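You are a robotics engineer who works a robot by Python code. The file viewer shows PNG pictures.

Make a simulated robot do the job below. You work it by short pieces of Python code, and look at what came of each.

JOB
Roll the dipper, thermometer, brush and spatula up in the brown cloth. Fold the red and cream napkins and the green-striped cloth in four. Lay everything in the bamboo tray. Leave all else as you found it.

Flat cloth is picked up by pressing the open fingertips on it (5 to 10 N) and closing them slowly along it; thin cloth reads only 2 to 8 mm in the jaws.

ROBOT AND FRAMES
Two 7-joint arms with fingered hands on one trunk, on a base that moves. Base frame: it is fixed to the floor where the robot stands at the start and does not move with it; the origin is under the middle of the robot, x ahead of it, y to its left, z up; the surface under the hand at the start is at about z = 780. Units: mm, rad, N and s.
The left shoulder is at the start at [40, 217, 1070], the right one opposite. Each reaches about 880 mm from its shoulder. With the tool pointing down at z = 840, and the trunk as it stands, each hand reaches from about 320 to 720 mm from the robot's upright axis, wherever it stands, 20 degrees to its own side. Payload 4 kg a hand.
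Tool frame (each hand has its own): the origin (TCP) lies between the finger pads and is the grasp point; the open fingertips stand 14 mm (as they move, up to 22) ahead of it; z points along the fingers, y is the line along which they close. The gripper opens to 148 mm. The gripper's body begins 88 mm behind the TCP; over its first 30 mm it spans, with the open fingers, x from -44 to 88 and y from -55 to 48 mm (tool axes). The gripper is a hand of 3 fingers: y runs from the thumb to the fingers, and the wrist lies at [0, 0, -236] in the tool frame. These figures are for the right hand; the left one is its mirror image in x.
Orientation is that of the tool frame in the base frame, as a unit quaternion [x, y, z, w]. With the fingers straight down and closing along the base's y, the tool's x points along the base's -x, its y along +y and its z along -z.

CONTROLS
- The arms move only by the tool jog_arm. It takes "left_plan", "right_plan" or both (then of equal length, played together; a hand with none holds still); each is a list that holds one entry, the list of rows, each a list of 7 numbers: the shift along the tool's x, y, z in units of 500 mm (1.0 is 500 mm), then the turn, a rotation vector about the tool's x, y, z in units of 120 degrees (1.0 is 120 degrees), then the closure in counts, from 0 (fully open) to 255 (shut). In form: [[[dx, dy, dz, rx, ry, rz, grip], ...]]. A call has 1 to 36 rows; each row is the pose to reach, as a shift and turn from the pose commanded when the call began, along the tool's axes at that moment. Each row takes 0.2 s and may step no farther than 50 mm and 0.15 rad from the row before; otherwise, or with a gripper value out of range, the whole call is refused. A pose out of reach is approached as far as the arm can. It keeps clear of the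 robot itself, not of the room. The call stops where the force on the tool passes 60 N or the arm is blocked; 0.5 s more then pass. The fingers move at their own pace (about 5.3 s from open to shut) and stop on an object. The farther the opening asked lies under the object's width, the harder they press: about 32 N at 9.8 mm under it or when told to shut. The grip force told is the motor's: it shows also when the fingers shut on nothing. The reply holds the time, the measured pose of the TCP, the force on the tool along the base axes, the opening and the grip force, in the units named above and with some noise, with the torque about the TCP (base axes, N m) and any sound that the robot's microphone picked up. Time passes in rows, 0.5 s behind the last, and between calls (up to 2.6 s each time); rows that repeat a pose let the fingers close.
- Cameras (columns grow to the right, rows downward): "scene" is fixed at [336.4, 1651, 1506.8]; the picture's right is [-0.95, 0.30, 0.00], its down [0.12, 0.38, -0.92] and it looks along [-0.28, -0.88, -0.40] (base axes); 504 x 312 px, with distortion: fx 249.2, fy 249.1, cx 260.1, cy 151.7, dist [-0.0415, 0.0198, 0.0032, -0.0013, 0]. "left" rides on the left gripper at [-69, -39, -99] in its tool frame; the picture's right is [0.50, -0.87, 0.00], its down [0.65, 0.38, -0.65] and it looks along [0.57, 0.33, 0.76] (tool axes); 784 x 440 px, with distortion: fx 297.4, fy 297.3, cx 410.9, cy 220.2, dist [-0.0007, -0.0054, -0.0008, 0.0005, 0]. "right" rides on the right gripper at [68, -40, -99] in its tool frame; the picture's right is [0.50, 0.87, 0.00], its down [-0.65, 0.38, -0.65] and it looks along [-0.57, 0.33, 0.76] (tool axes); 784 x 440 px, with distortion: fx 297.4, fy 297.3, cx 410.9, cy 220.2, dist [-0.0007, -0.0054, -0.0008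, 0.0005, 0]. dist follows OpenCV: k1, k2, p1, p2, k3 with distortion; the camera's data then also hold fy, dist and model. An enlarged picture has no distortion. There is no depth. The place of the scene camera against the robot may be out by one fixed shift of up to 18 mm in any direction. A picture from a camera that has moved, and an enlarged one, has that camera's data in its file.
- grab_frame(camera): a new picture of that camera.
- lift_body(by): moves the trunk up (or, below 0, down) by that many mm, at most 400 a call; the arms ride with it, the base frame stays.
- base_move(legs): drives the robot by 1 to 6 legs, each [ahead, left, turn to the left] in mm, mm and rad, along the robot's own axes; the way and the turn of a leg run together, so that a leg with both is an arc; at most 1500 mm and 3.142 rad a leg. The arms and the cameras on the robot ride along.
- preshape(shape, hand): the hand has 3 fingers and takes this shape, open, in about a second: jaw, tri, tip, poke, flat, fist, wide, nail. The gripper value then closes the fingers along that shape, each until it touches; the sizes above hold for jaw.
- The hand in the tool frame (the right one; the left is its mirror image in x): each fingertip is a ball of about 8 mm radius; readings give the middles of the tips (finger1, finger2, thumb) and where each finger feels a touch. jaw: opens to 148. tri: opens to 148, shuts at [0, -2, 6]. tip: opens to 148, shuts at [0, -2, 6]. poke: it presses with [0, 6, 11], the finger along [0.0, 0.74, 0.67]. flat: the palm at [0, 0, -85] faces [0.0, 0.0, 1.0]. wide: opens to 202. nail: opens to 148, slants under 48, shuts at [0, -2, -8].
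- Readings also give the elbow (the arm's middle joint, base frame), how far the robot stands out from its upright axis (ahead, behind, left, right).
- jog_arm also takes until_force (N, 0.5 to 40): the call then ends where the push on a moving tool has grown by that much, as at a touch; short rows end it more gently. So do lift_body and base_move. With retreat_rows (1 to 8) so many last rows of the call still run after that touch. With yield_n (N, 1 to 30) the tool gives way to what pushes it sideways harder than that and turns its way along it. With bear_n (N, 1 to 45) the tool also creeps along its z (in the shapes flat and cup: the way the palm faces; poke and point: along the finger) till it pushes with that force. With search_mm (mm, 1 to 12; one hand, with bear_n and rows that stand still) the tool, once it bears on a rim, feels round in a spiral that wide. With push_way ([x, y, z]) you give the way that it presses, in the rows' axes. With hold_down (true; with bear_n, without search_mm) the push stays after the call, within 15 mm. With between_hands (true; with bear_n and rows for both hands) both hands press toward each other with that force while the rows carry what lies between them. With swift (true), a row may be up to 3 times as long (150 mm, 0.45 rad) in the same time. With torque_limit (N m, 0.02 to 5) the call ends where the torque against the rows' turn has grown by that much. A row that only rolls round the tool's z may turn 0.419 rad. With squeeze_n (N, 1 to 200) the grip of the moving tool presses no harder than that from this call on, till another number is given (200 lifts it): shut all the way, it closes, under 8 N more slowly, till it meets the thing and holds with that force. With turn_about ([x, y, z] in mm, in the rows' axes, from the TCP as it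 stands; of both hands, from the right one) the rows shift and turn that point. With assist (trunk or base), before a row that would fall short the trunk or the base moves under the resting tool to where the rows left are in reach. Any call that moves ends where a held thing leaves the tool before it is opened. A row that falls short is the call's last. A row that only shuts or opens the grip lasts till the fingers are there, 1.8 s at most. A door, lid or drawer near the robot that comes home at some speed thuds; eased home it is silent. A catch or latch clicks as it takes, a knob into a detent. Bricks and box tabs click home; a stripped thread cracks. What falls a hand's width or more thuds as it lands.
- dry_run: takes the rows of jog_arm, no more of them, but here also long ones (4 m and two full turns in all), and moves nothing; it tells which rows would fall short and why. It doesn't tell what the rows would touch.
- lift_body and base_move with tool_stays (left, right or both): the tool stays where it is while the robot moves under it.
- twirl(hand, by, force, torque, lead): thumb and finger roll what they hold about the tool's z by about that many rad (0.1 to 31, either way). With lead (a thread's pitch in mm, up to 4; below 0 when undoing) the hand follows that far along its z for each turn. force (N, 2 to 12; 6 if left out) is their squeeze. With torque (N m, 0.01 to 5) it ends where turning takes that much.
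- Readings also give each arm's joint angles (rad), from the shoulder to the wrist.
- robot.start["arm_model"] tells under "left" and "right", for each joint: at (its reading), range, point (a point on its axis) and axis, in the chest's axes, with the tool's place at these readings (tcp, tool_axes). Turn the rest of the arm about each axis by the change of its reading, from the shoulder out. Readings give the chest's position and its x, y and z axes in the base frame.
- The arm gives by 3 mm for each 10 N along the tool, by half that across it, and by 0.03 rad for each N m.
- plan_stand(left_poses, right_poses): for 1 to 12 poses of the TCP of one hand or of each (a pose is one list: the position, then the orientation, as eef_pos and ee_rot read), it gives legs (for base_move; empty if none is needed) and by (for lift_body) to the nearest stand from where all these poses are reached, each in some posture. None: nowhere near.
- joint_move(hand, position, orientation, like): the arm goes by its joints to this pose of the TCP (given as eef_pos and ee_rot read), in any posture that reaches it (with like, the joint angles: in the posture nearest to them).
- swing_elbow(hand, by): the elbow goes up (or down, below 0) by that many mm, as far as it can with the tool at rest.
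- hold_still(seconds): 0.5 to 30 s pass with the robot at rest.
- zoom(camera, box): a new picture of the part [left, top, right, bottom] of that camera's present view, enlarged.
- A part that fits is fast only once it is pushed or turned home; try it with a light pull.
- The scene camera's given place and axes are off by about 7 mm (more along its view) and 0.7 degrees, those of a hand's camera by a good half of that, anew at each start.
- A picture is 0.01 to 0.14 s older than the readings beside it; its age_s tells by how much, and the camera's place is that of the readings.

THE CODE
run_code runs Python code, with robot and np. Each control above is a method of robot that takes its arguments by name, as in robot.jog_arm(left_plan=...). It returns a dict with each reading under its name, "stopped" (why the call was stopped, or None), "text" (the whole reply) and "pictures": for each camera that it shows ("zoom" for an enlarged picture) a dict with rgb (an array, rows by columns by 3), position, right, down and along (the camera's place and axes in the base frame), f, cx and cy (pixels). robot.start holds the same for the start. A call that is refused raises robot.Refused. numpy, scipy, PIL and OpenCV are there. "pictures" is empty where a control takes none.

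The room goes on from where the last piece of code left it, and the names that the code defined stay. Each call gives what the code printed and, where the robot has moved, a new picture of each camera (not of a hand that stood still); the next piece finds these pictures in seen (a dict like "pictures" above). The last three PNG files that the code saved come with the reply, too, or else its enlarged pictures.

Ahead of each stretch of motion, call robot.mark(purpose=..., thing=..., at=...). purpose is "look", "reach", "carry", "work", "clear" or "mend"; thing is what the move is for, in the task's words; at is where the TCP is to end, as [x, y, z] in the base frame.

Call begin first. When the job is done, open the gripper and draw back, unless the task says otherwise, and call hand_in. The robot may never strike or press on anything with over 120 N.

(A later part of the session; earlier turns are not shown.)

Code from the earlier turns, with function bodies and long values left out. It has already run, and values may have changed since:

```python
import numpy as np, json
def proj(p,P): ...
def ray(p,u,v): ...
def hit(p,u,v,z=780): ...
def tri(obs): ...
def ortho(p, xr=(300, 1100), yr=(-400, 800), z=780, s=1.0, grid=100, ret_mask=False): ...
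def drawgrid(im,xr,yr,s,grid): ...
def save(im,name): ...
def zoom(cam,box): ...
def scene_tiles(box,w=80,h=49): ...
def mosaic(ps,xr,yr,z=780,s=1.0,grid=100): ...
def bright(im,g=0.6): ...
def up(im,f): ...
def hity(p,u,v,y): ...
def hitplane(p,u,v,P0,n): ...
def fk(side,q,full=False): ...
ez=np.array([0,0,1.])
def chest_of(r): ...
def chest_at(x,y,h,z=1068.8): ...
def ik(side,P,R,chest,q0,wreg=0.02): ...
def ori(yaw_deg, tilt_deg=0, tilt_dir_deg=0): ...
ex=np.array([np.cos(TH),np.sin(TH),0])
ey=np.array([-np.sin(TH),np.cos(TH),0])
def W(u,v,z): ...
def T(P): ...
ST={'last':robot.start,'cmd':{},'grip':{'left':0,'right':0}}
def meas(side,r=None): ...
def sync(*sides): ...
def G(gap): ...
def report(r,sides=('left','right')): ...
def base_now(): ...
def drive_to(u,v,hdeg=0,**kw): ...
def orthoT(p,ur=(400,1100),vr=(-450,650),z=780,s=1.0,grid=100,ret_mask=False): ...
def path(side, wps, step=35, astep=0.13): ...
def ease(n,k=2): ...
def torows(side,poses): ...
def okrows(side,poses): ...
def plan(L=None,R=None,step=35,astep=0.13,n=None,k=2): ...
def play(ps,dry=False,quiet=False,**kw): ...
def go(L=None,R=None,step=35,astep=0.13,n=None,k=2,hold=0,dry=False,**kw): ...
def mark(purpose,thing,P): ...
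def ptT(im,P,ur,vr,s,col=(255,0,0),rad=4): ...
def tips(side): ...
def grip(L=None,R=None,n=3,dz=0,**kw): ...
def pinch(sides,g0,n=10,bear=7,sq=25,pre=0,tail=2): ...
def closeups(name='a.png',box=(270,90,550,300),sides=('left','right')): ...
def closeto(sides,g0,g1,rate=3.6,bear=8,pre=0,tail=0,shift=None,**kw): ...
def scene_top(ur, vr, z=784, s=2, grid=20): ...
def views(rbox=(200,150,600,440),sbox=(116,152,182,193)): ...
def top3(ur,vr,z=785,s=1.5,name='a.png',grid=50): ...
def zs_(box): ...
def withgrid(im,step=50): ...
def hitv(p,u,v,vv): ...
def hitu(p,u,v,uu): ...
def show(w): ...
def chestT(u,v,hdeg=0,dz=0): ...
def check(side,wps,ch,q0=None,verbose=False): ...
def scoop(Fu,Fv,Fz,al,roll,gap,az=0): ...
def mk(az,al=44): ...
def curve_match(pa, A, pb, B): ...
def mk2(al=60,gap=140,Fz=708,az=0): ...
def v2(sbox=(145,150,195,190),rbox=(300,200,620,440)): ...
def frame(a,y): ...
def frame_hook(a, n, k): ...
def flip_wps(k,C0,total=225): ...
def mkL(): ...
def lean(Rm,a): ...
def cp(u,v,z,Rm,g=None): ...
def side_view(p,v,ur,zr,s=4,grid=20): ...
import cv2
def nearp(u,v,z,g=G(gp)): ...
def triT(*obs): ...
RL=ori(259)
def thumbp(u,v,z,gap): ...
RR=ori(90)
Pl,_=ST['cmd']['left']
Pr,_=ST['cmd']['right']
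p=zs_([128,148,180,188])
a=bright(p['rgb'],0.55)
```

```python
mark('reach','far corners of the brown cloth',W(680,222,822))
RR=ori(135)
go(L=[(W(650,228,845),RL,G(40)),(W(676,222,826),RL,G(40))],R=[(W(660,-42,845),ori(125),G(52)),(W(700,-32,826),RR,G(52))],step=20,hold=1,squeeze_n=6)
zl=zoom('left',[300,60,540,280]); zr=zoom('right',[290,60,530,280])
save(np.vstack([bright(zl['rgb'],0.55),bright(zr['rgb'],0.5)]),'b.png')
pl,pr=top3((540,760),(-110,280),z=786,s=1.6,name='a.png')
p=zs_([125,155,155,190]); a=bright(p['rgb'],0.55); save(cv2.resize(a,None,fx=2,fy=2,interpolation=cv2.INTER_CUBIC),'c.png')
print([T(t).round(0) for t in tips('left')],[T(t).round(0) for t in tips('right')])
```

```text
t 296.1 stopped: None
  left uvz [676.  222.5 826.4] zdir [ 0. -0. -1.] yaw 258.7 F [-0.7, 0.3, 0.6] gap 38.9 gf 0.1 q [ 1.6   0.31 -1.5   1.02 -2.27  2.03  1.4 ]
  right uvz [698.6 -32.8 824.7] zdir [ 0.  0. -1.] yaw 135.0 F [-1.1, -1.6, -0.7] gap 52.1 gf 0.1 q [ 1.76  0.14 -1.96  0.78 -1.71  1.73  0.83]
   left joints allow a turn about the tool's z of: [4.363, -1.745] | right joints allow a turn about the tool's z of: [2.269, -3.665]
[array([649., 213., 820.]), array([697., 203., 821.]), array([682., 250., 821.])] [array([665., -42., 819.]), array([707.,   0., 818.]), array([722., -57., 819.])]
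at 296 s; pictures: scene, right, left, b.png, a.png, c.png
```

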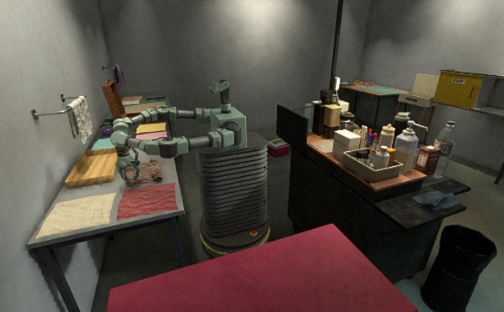

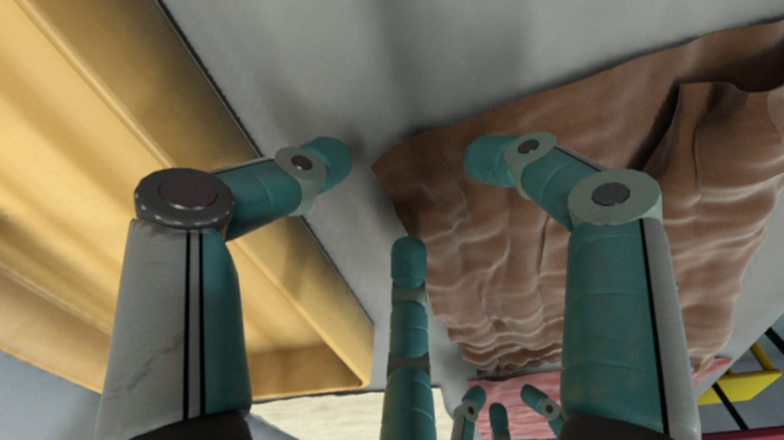

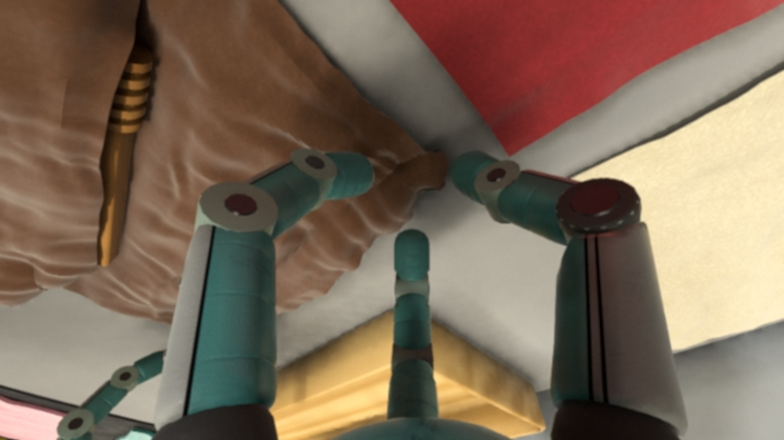

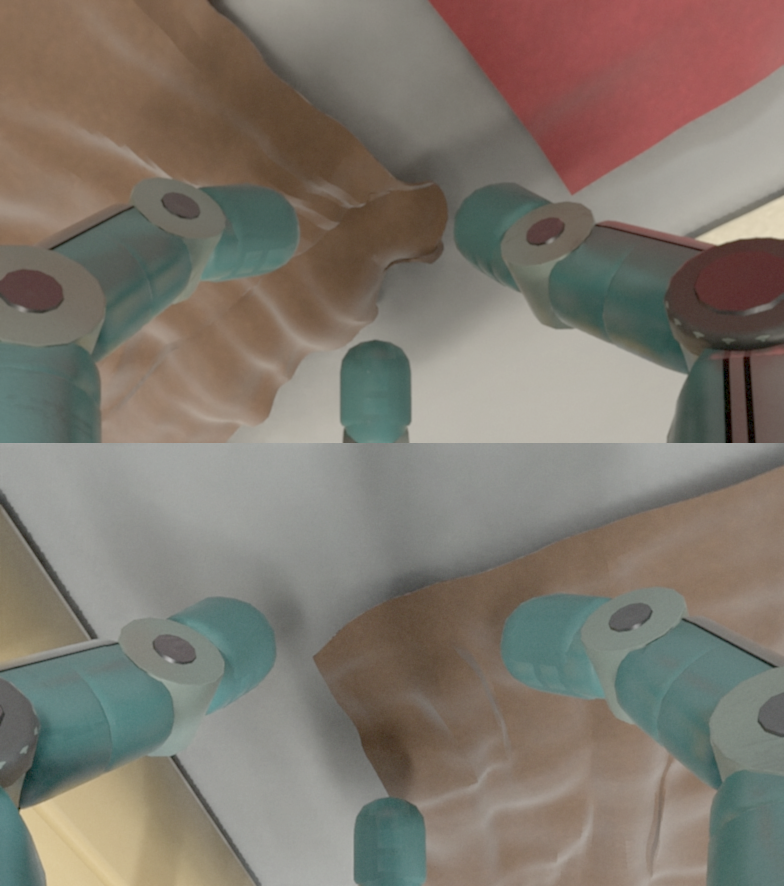

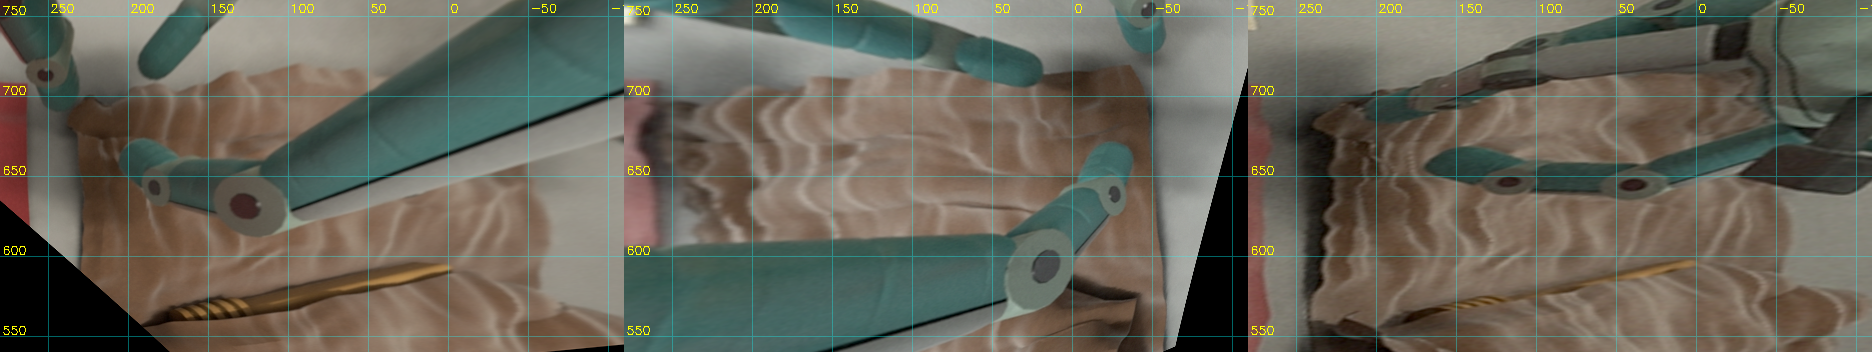

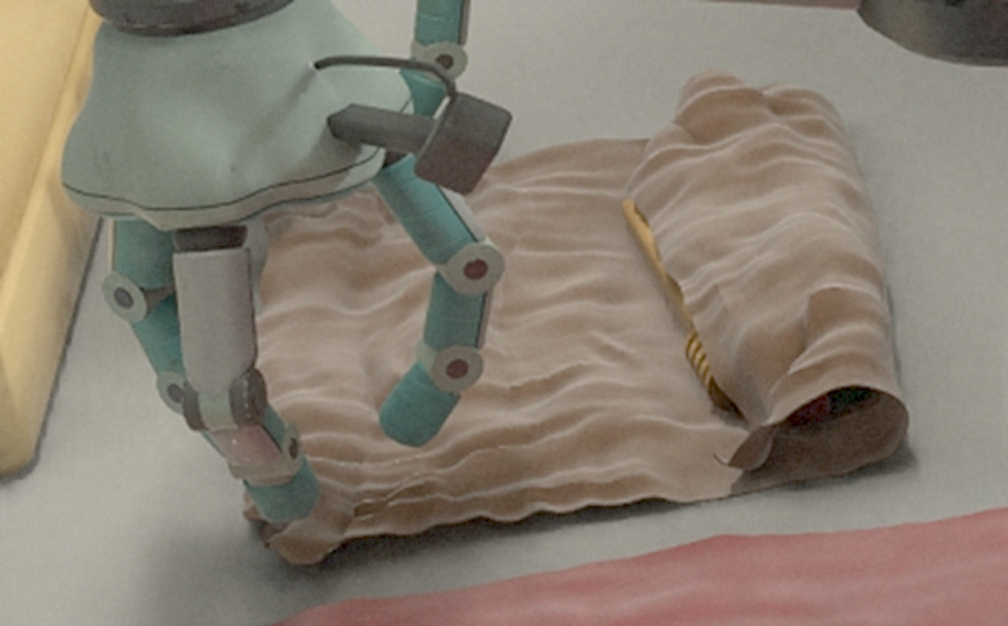

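```python
RR=ori(137)
go(L=[(W(682,223,810),RL,G(42)),(W(682,223,798),RL,G(42))],R=[(W(698,-23,810),RR,G(57)),(W(698,-23,798),RR,G(57))],step=8,quiet=True)
r=grip(L=G(42),R=G(57),n=4,bear_n=6,squeeze_n=5)
r=grip(L=255,R=255,n=3,bear_n=6,squeeze_n=5)
zl=zoom('left',[300,60,540,280]); zr=zoom('right',[290,60,530,280])
save(np.vstack([bright(zl['rgb'],0.55),bright(zr['rgb'],0.5)]),'b.png')
```

```text
t 299.1 stopped: None
  left uvz [681.8 222.9 795.1] zdir [ 0. -0. -1.] yaw 258.7 F [-0.9, 0.0, 7.7] gap 41.7 gf 0.0 q [ 1.55  0.3  -1.49  0.97 -2.27  1.96  1.4 ]
  right uvz [696.2 -23.8 795.3] zdir [ 0.    0.01 -1.  ] yaw 136.9 F [-0.3, -0.3, 6.1] gap 56.6 gf 0.0 q [ 1.7   0.13 -1.96  0.78 -1.72  1.68  0.84]
   left_mean force: [-0.25, 0.06, 3.38] | left_touch: [-, [24.0, 12.4, 15.3], -] | right_mean force: [-0.46, -0.32, 3.87] | left joints allow a turn about the tool's z of: [4.538, -1.745] | right joints allow a turn about the tool's z of: [2.094, -3.84]
t 302.7 stopped: None
  left uvz [682.3 222.4 798.1] zdir [ 0.01 -0.   -1.  ] yaw 258.7 F [0.6, -1.0, 6.0] gap 0.0 gf 4.9 q [ 1.55  0.3  -1.49  0.98 -2.27  1.96  1.41]
  right uvz [697.  -24.  796.9] zdir [ 0.  0. -1.] yaw 136.9 F [0.7, 0.2, 5.1] gap 0.0 gf 4.8 q [ 1.71  0.13 -1.96  0.78 -1.72  1.69  0.84]
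   left_mean force: [0.57, -0.68, 6.56] | right_mean force: [0.62, -0.14, 6.29] | right_touch: [-, -, [2.0, -6.2, 16.7]] | left joints allow a turn about the tool's z of: [4.363, -1.745] | right joints allow a turn about the tool's z of: [2.094, -3.84]
at 303 s; pictures: scene, right, left, b.png
```

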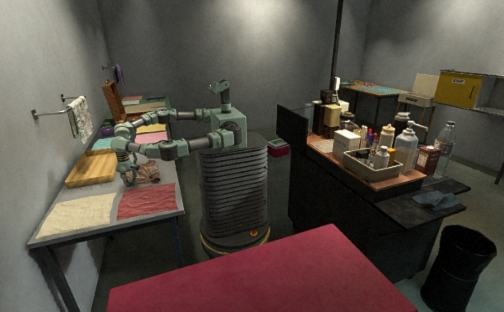

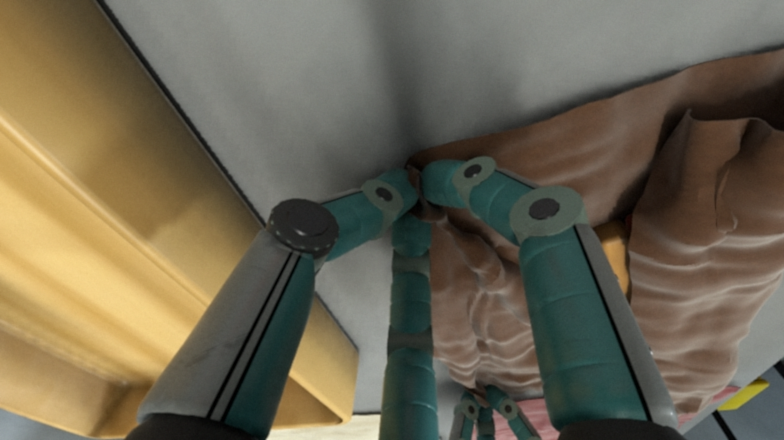

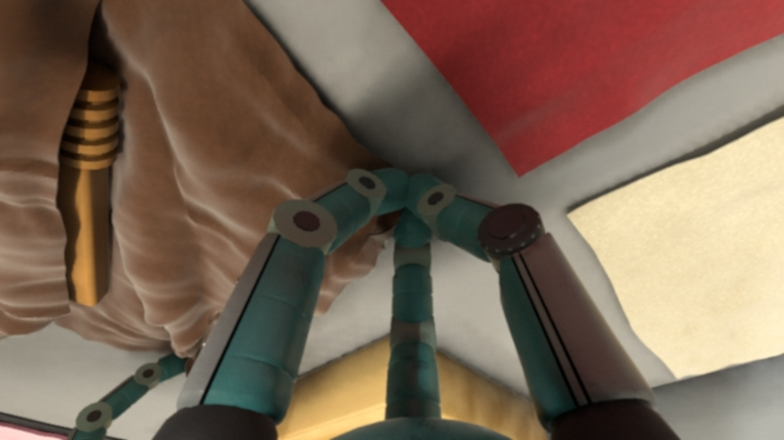

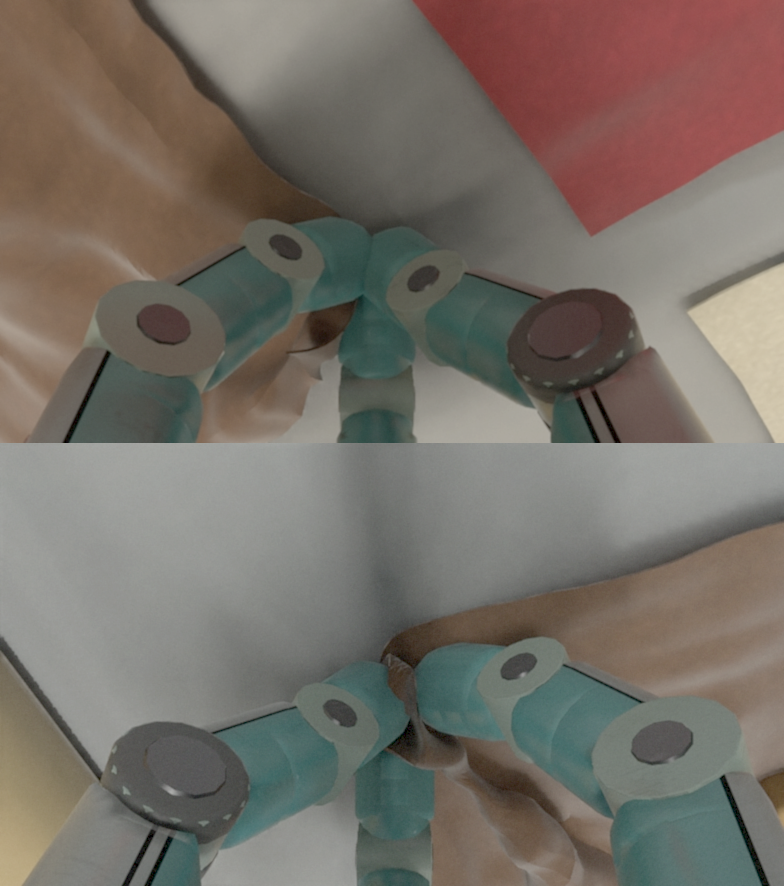

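```python
mark('work','wrap the outer layer of the brown cloth over the bundle',W(540,215,812))
r=grip(L=255,R=255,n=2,squeeze_n=9,quiet=True)
go(L=[(W(678,222,822),RL,255),(W(668,221,845),RL,255)],R=[(W(696,-24,822),RR,255),(W(689,-25,845),RR,255)],step=9,hold=1)
p=zs_([125,148,175,188]); a=bright(p['rgb'],0.55); save(cv2.resize(a,None,fx=2,fy=2,interpolation=cv2.INTER_CUBIC),'c.png')
pl,pr=top3((500,760),(-110,280),z=797,s=1.6,name='a.png')
```

```text
t 305.6 stopped: None
  left uvz [667.9 222.2 842.1] zdir [ 0. -0. -1.] yaw 258.7 F [0.0, 0.2, -0.2] gap 0.0 gf 8.8 q [ 1.63  0.33 -1.51  1.07 -2.25  2.05  1.43]
  right uvz [688.8 -25.2 841.7] zdir [-0.  0. -1.] yaw 136.9 F [-0.5, -0.2, -1.1] gap 0.0 gf 8.5 q [ 1.8   0.16 -1.96  0.85 -1.71  1.75  0.84]
   left joints allow a turn about the tool's z of: [4.538, -1.745] | right joints allow a turn about the tool's z of: [2.269, -3.84]
at 306 s; pictures: scene, right, left, c.png, a.png
```

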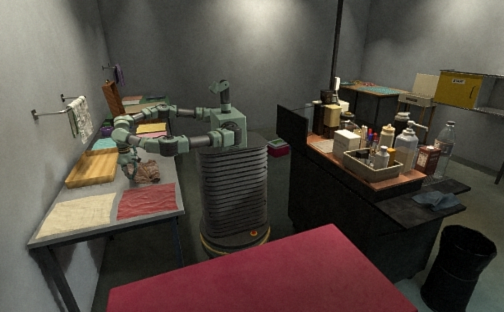

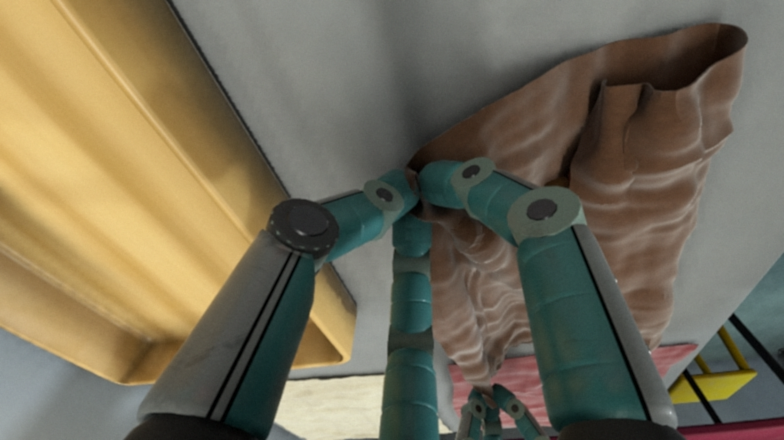

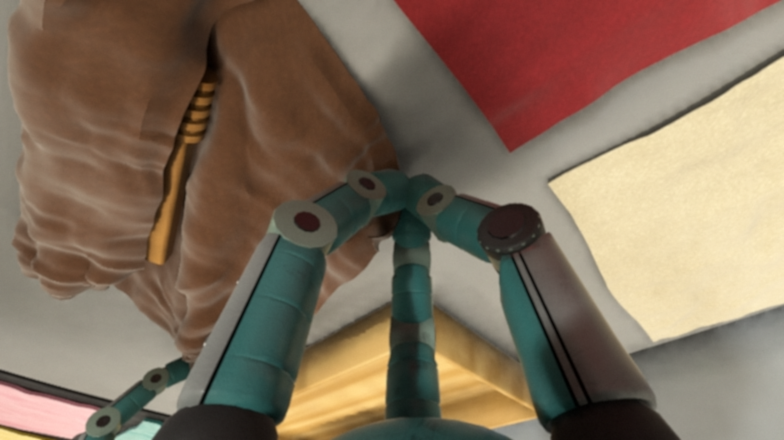

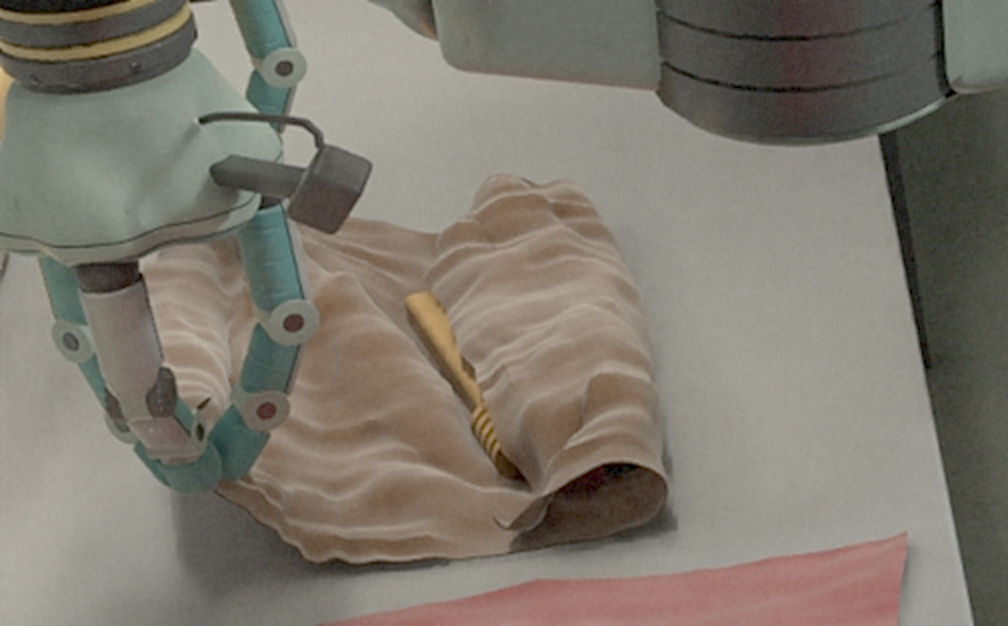

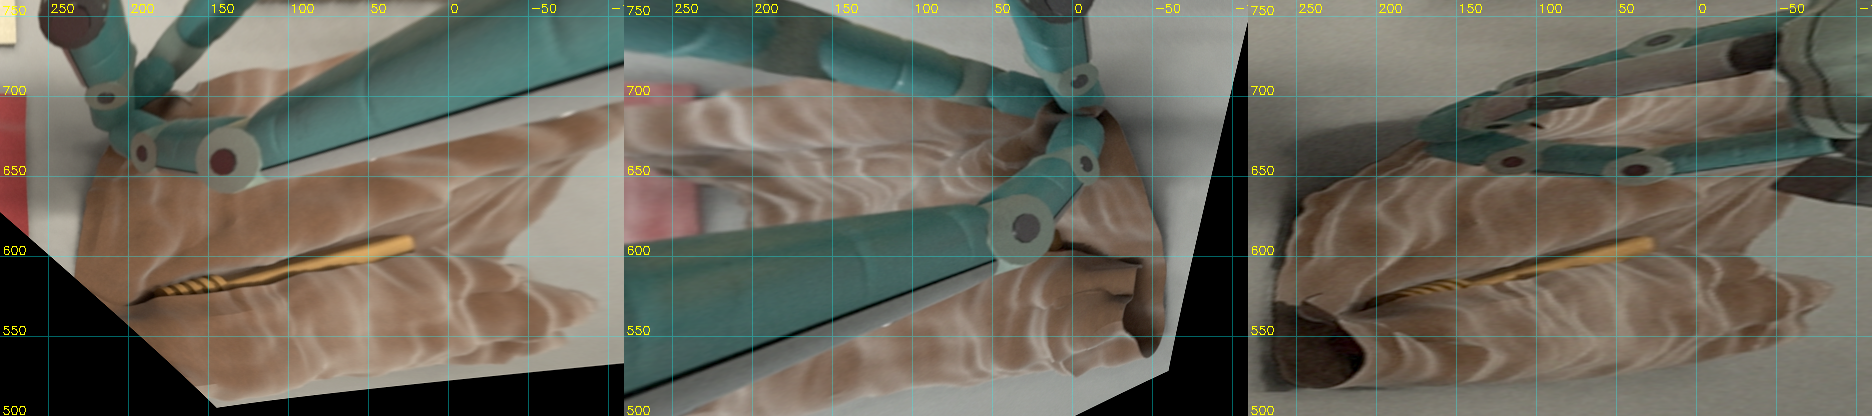

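```python
zl=zoom('left',[60,30,300,300]); save(cv2.resize(bright(zl['rgb'],0.55),None,fx=1.8,fy=1.8,interpolation=cv2.INTER_CUBIC),'a.png')
zr=zoom('right',[500,10,784,260]); save(cv2.resize(bright(zr['rgb'],0.55),None,fx=1.5,fy=1.5,interpolation=cv2.INTER_CUBIC),'b.png')
p=zs_([142,160,164,182]); a=bright(p['rgb'],0.55); save(cv2.resize(a,None,fx=2.4,fy=2.4,interpolation=cv2.INTER_CUBIC),'c.png')
```

```text
at 306 s; pictures: a.png, b.png, c.png
```

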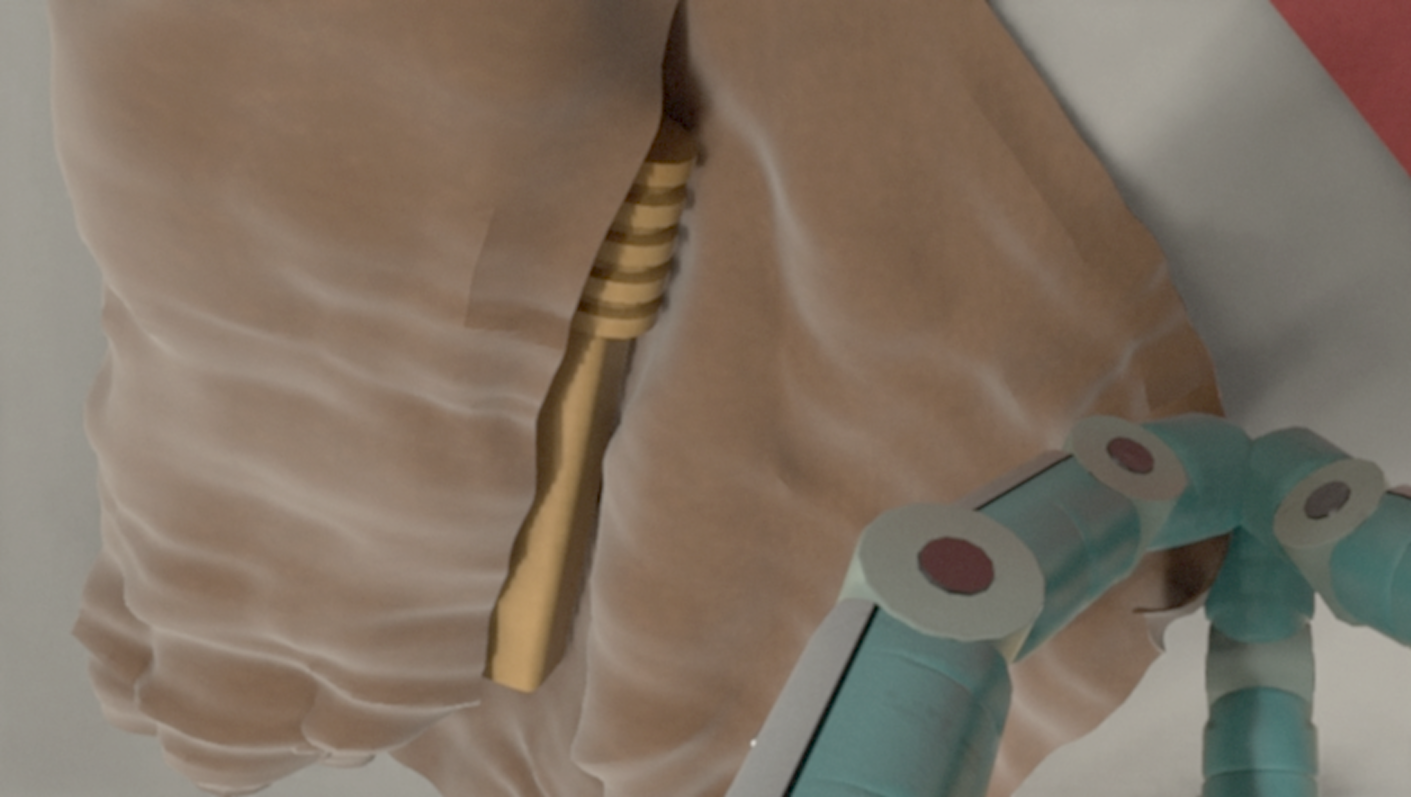

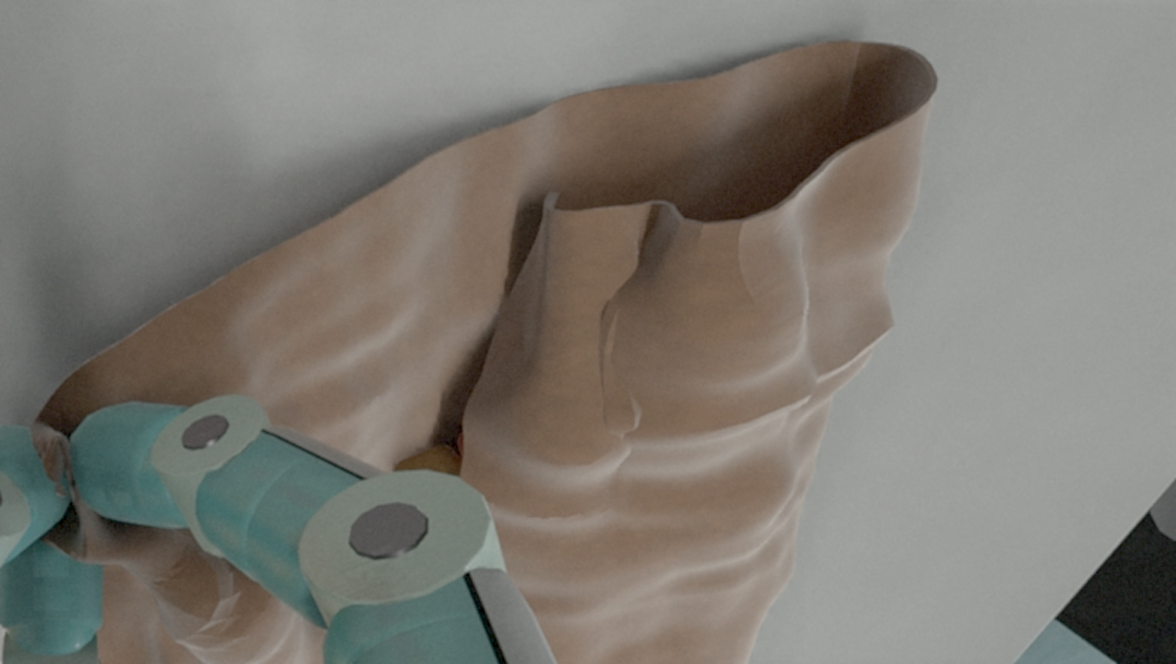

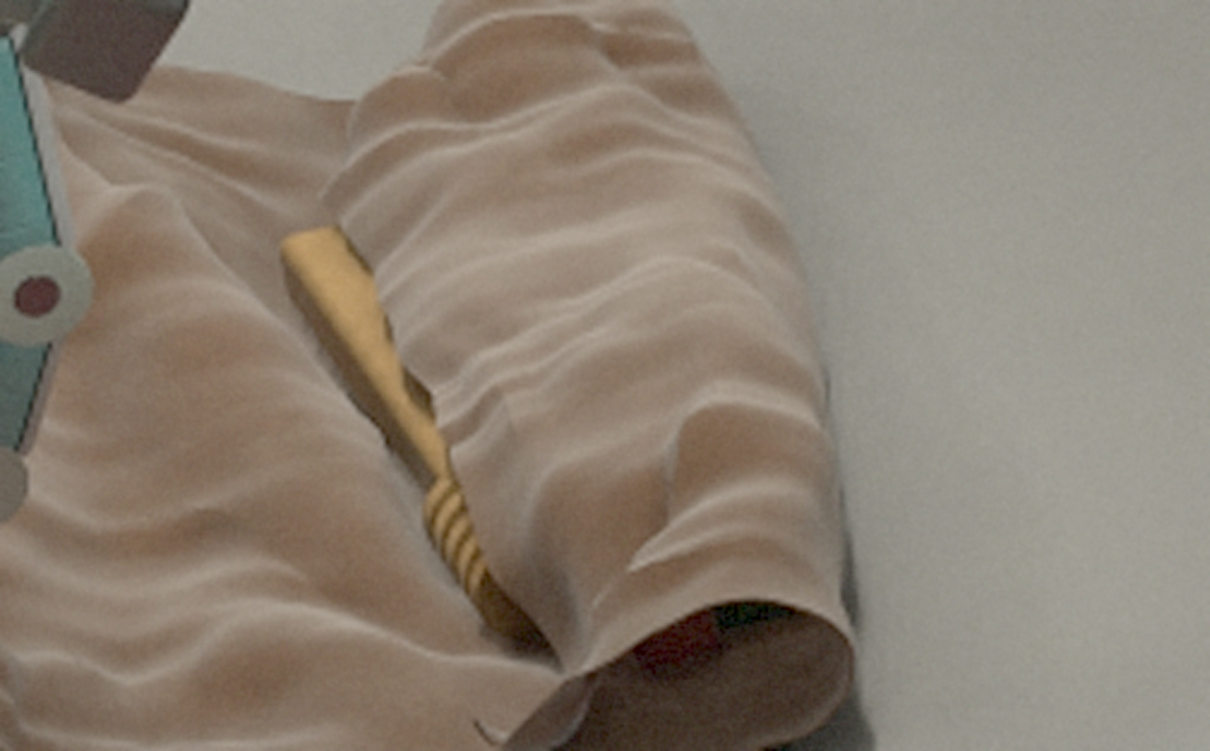

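```python
def oL(t): return ori(258.7,t,0)
def oR(t): return ori(137,t,0)
wl=[cp(648,222,862,oL(5),255),cp(605,222,879,oL(14),255),cp(562,221,873,oL(24),255),cp(532,220,848,oL(33),255),cp(518,219,826,oL(38),255)]
wr=[cp(668,-27,856,oR(5),255),cp(632,-29,868,oR(14),255),cp(594,-30,863,oR(24),255),cp(567,-30,843,oR(33),255),cp(553,-30,824,oR(38),255)]
ch=chest_of(ST['last'])
print(check('left',wl,ch),check('right',wr,ch))
r=go(L=wl,R=wr,step=14,dry=True)
if 'every row' in r['text']:
    go(L=wl[:3],R=wr[:3],step=14,hold=1,squeeze_n=9)
    p=zs_([130,140,185,185]); a=bright(p['rgb'],0.55); save(cv2.resize(a,None,fx=2,fy=2,interpolation=cv2.INTER_CUBIC),'c.png')
```

```text
(np.float64(0.0), np.float64(0.03)) (np.float64(0.0), np.float64(0.15))
DRY 16 every row is in reach
left fingertips at the last pose, as now bent (base frame): [[496.0, 253.0, 816.0], [508.0, 251.0, 824.0], [502.0, 260.0, 822.0]]
right fingertips at the last pose, as now bent (base frame): [[544.0, 5.0, 811.0], [554.0, 21.0, 820.0], [556.0, 7.0, 820.0]]
t 308.6 stopped: None
  left uvz [559.  221.8 875.4] zdir [ 0.41 -0.   -0.91] yaw 259.7 F [0.7, -0.8, -0.4] gap 0.0 gf 9.1 q [ 1.61  0.64 -1.4   2.07 -2.55  2.03  2.09]
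  right uvz [591.  -30.  865.2] zdir [ 0.41  0.   -0.91] yaw 134.2 F [0.0, 0.5, -0.3] gap 0.0 gf 9.0 q [ 1.95  0.5  -1.92  1.92 -2.16  1.47  1.79]
   left joints allow a turn about the tool's z of: [5.585, -1.222] | right joints allow a turn about the tool's z of: [1.745, -4.887]
at 309 s; pictures: scene, right, left, c.png
```

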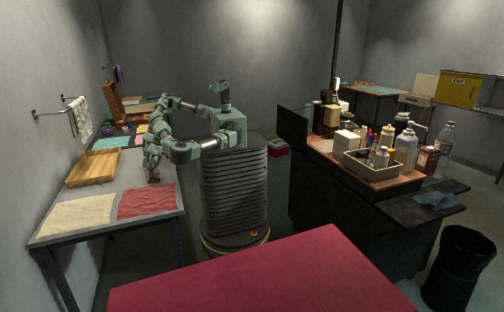

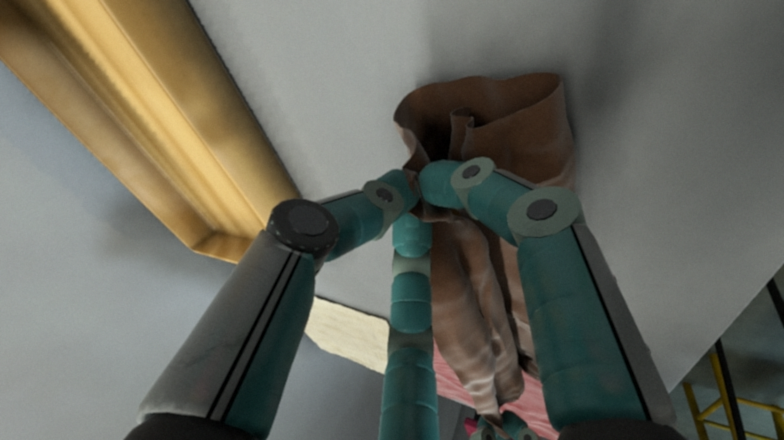

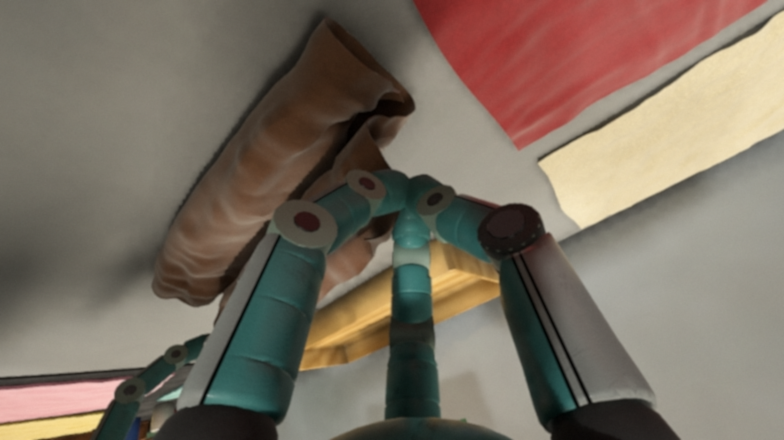

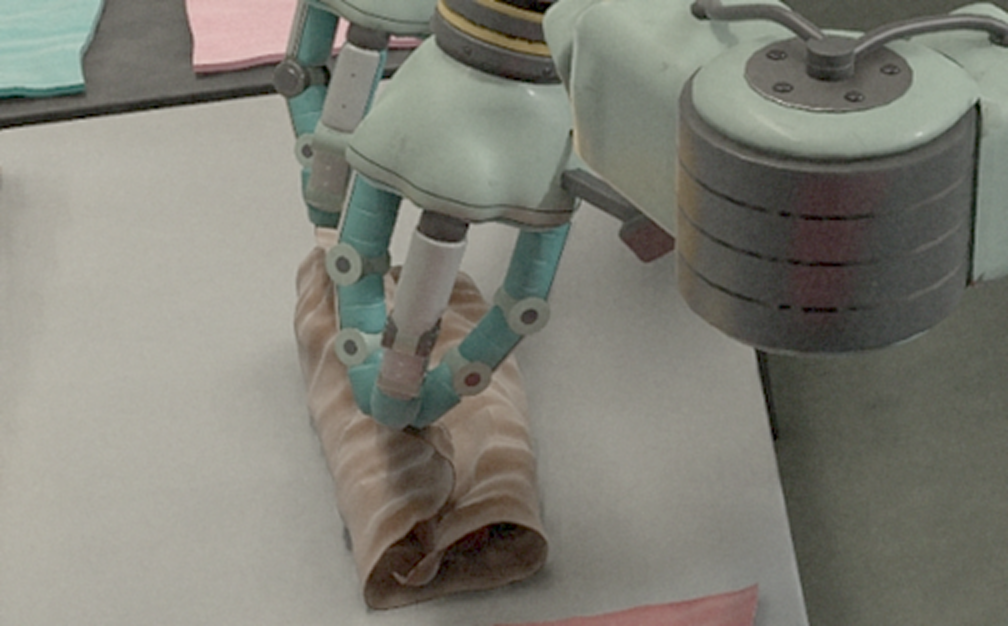

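```python
wl=[cp(532,221,858,oL(32),255),cp(508,220,836,oL(38),255)]
wr=[cp(564,-30,852,oR(32),255),cp(541,-31,833,oR(38),255)]
go(L=wl,R=wr,step=10,hold=1,squeeze_n=9)
p=zs_([138,145,185,188]); a=bright(p['rgb'],0.55); save(cv2.resize(a,None,fx=2,fy=2,interpolation=cv2.INTER_CUBIC),'c.png')
save(side_view(p,228,(440,640),(760,900)),'b.png')
```

```text
off right [-1.2 -0.4 -4. ]
t 311.3 stopped: None
  left uvz [503.5 220.8 837.2] zdir [ 0.61  0.   -0.79] yaw 261.2 F [1.4, -0.4, -0.9] gap 0.0 gf 8.6 q [ 1.71  0.65 -1.76  2.47 -2.86  1.94  2.59]
  right uvz [536.1 -31.4 833.7] zdir [ 0.62  0.   -0.79] yaw 130.1 F [-0.8, 0.0, 0.0] gap 0.0 gf 9.0 q [ 1.93  0.49 -2.04  2.33 -2.68  1.6   2.25]
   left joints allow a turn about the tool's z of: [6.283, -0.349] | right joints allow a turn about the tool's z of: [1.047, -5.76]
at 311 s; pictures: scene, right, left, c.png, b.png
```

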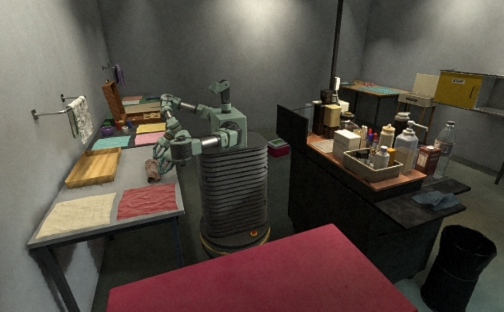

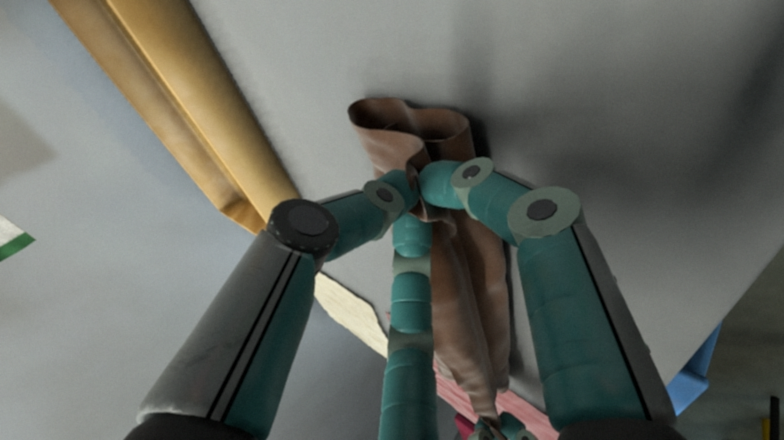

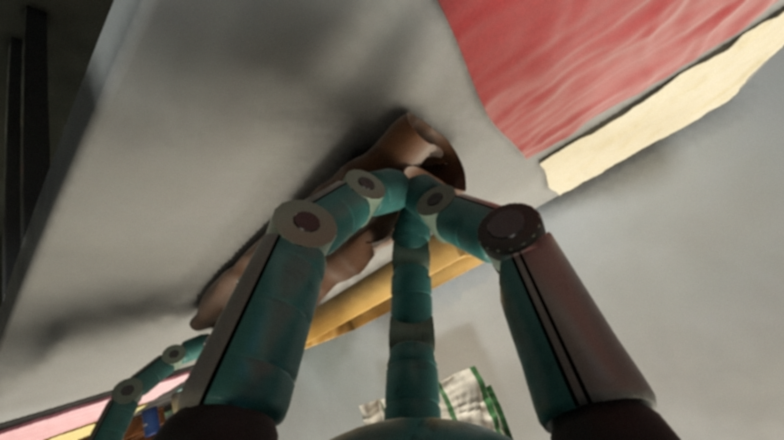

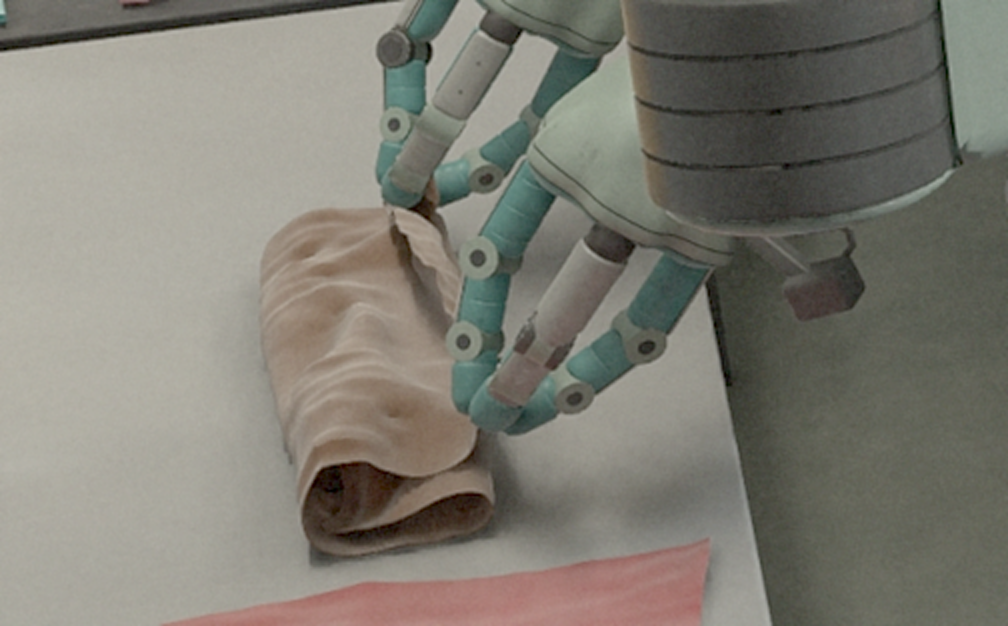

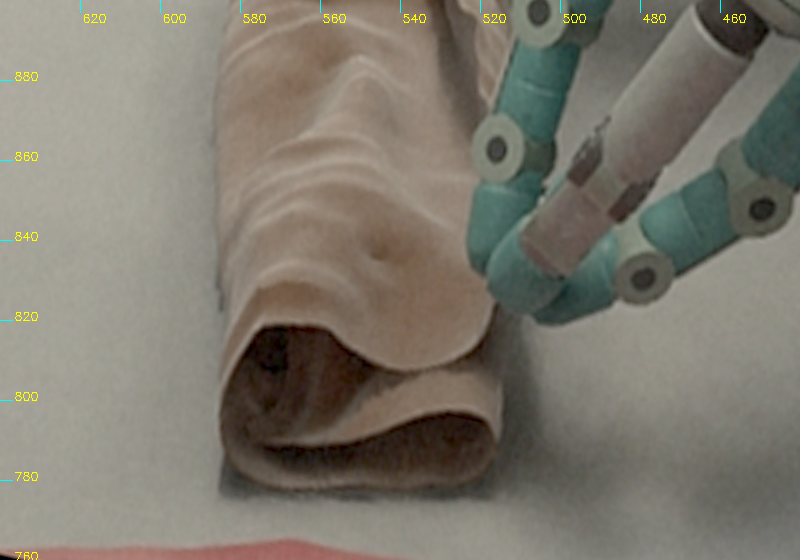

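```python
wl=[cp(494,221,820,oL(35),255),cp(494,222,802,oL(30),255)]
wr=[cp(523,-32,819,oR(35),255),cp(520,-33,802,oR(30),255)]
go(L=wl,R=wr,step=8,hold=1,squeeze_n=9)
p=zs_([138,145,185,188]); a=bright(p['rgb'],0.55); save(cv2.resize(a,None,fx=2,fy=2,interpolation=cv2.INTER_CUBIC),'c.png')
save(side_view(p,228,(440,640),(760,900)),'b.png')
```

```text
t 316.0 stopped: None
  left uvz [490.2 222.5 803.8] zdir [ 0.5   0.   -0.86] yaw 260.2 F [1.0, -1.5, -0.4] gap 0.0 gf 8.9 q [ 1.63  0.67 -1.74  2.42 -2.76  1.9   2.55]
  right uvz [516.6 -32.2 807.5] zdir [ 0.5   0.   -0.86] yaw 132.8 F [-0.4, 1.2, 0.9] gap 0.0 gf 8.6 q [ 1.89  0.51 -2.03  2.3  -2.55  1.54  2.21]
   left joints allow a turn about the tool's z of: [6.283, -0.524] | right joints allow a turn about the tool's z of: [1.222, -5.76]
at 316 s; pictures: scene, right, left, c.png, b.png
```

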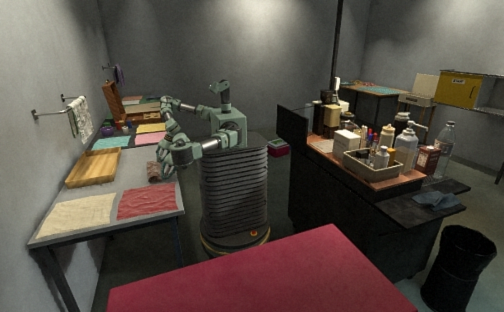

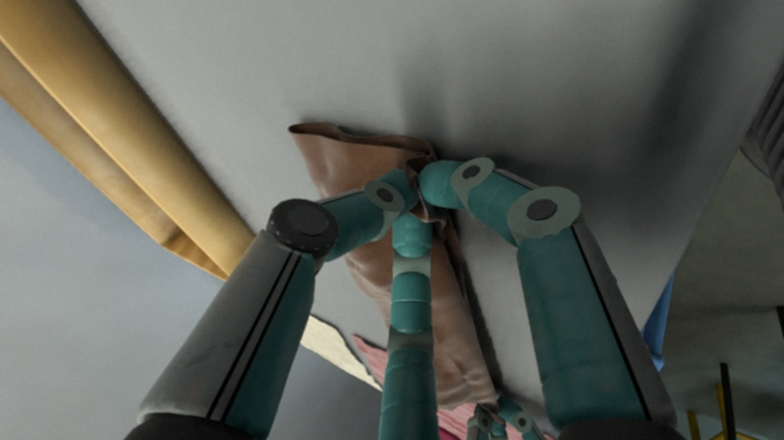

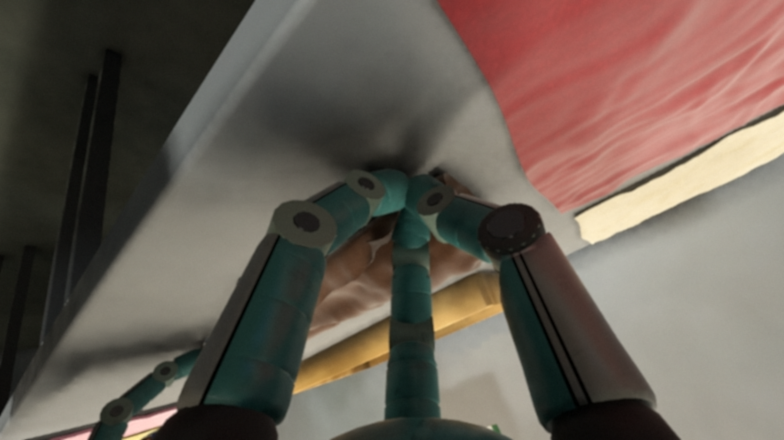

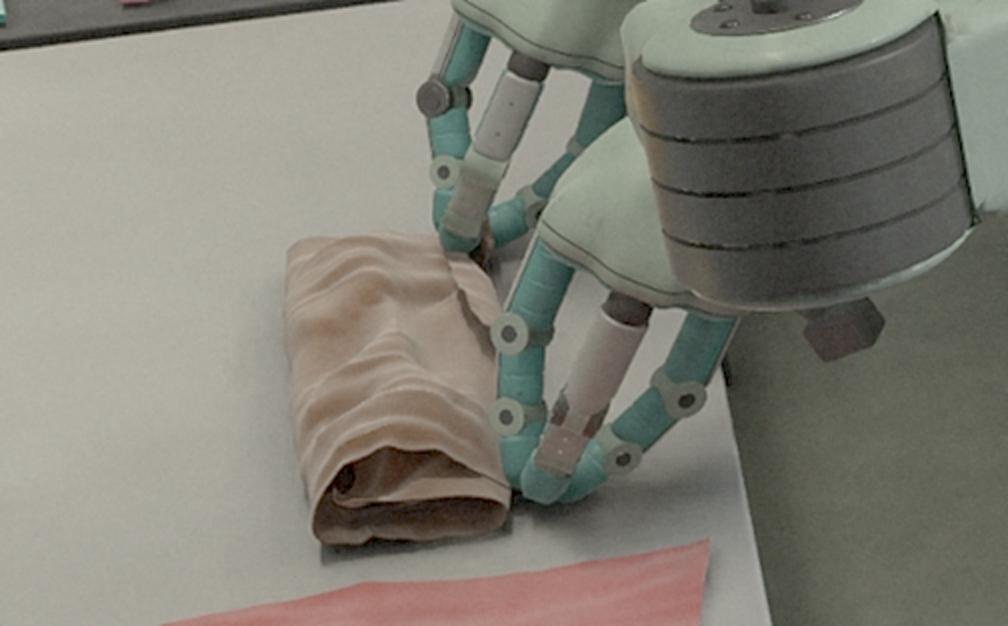

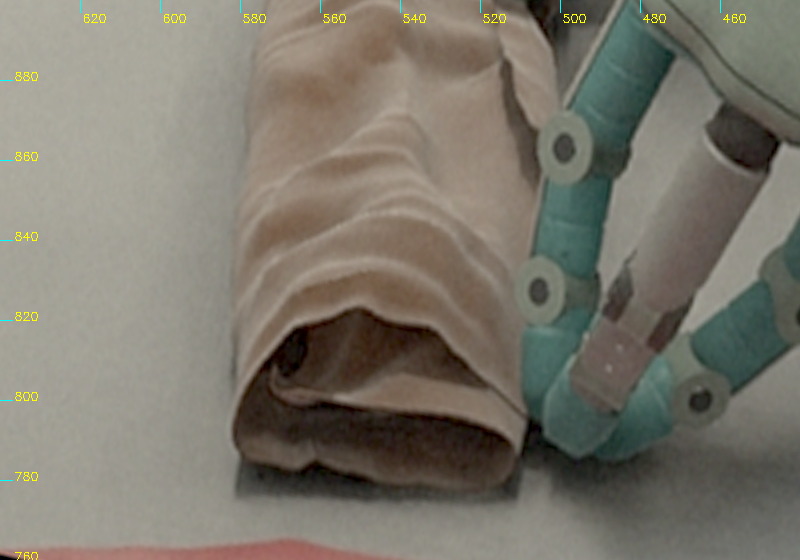

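```python
mark('clear','the rolled brown cloth',W(480,215,860))
Pl,Rl=ST['cmd']['left']; Pr,Rr=ST['cmd']['right']
play({'left':[(Pl-i*3.0*ex+i*1.5*ez+i*0.8*ey,Rl,G(30)) for i in range(1,7)],'right':[(Pr-i*3.0*ex+i*1.2*ez-i*0.8*ey,Rr,G(30)) for i in range(1,7)]},quiet=True)
go(L=[(W(462,228,822),oL(25),G(30)),(W(470,228,858),oL(12),G(40))],R=[(W(486,-38,824),oR(25),G(30)),(W(490,-38,858),oR(12),G(40))],step=14,hold=1)
p=zs_([138,150,180,186]); a=bright(p['rgb'],0.55); save(cv2.resize(a,None,fx=2,fy=2,interpolation=cv2.INTER_CUBIC),'c.png')
pl,pr=top3((430,660),(-110,280),z=797,s=1.6,name='a.png')
```

```text
t 320.3 stopped: None
  left uvz [469.2 228.8 854.5] zdir [ 0.21 -0.   -0.98] yaw 259.1 F [0.4, 0.2, -0.7] gap 38.4 gf 0.0 q [ 1.73  0.7  -1.56  2.24 -2.24  1.91  2.31]
  right uvz [490.5 -37.6 857.1] zdir [ 0.21  0.   -0.98] yaw 136.4 F [-0.3, -0.9, 0.0] gap 39.2 gf 0.1 q [ 1.98  0.56 -1.88  2.13 -2.    1.56  1.84]
   left joints allow a turn about the tool's z of: [5.585, -1.222] | right joints allow a turn about the tool's z of: [1.745, -4.887]
at 320 s; pictures: scene, right, left, c.png, a.png
```

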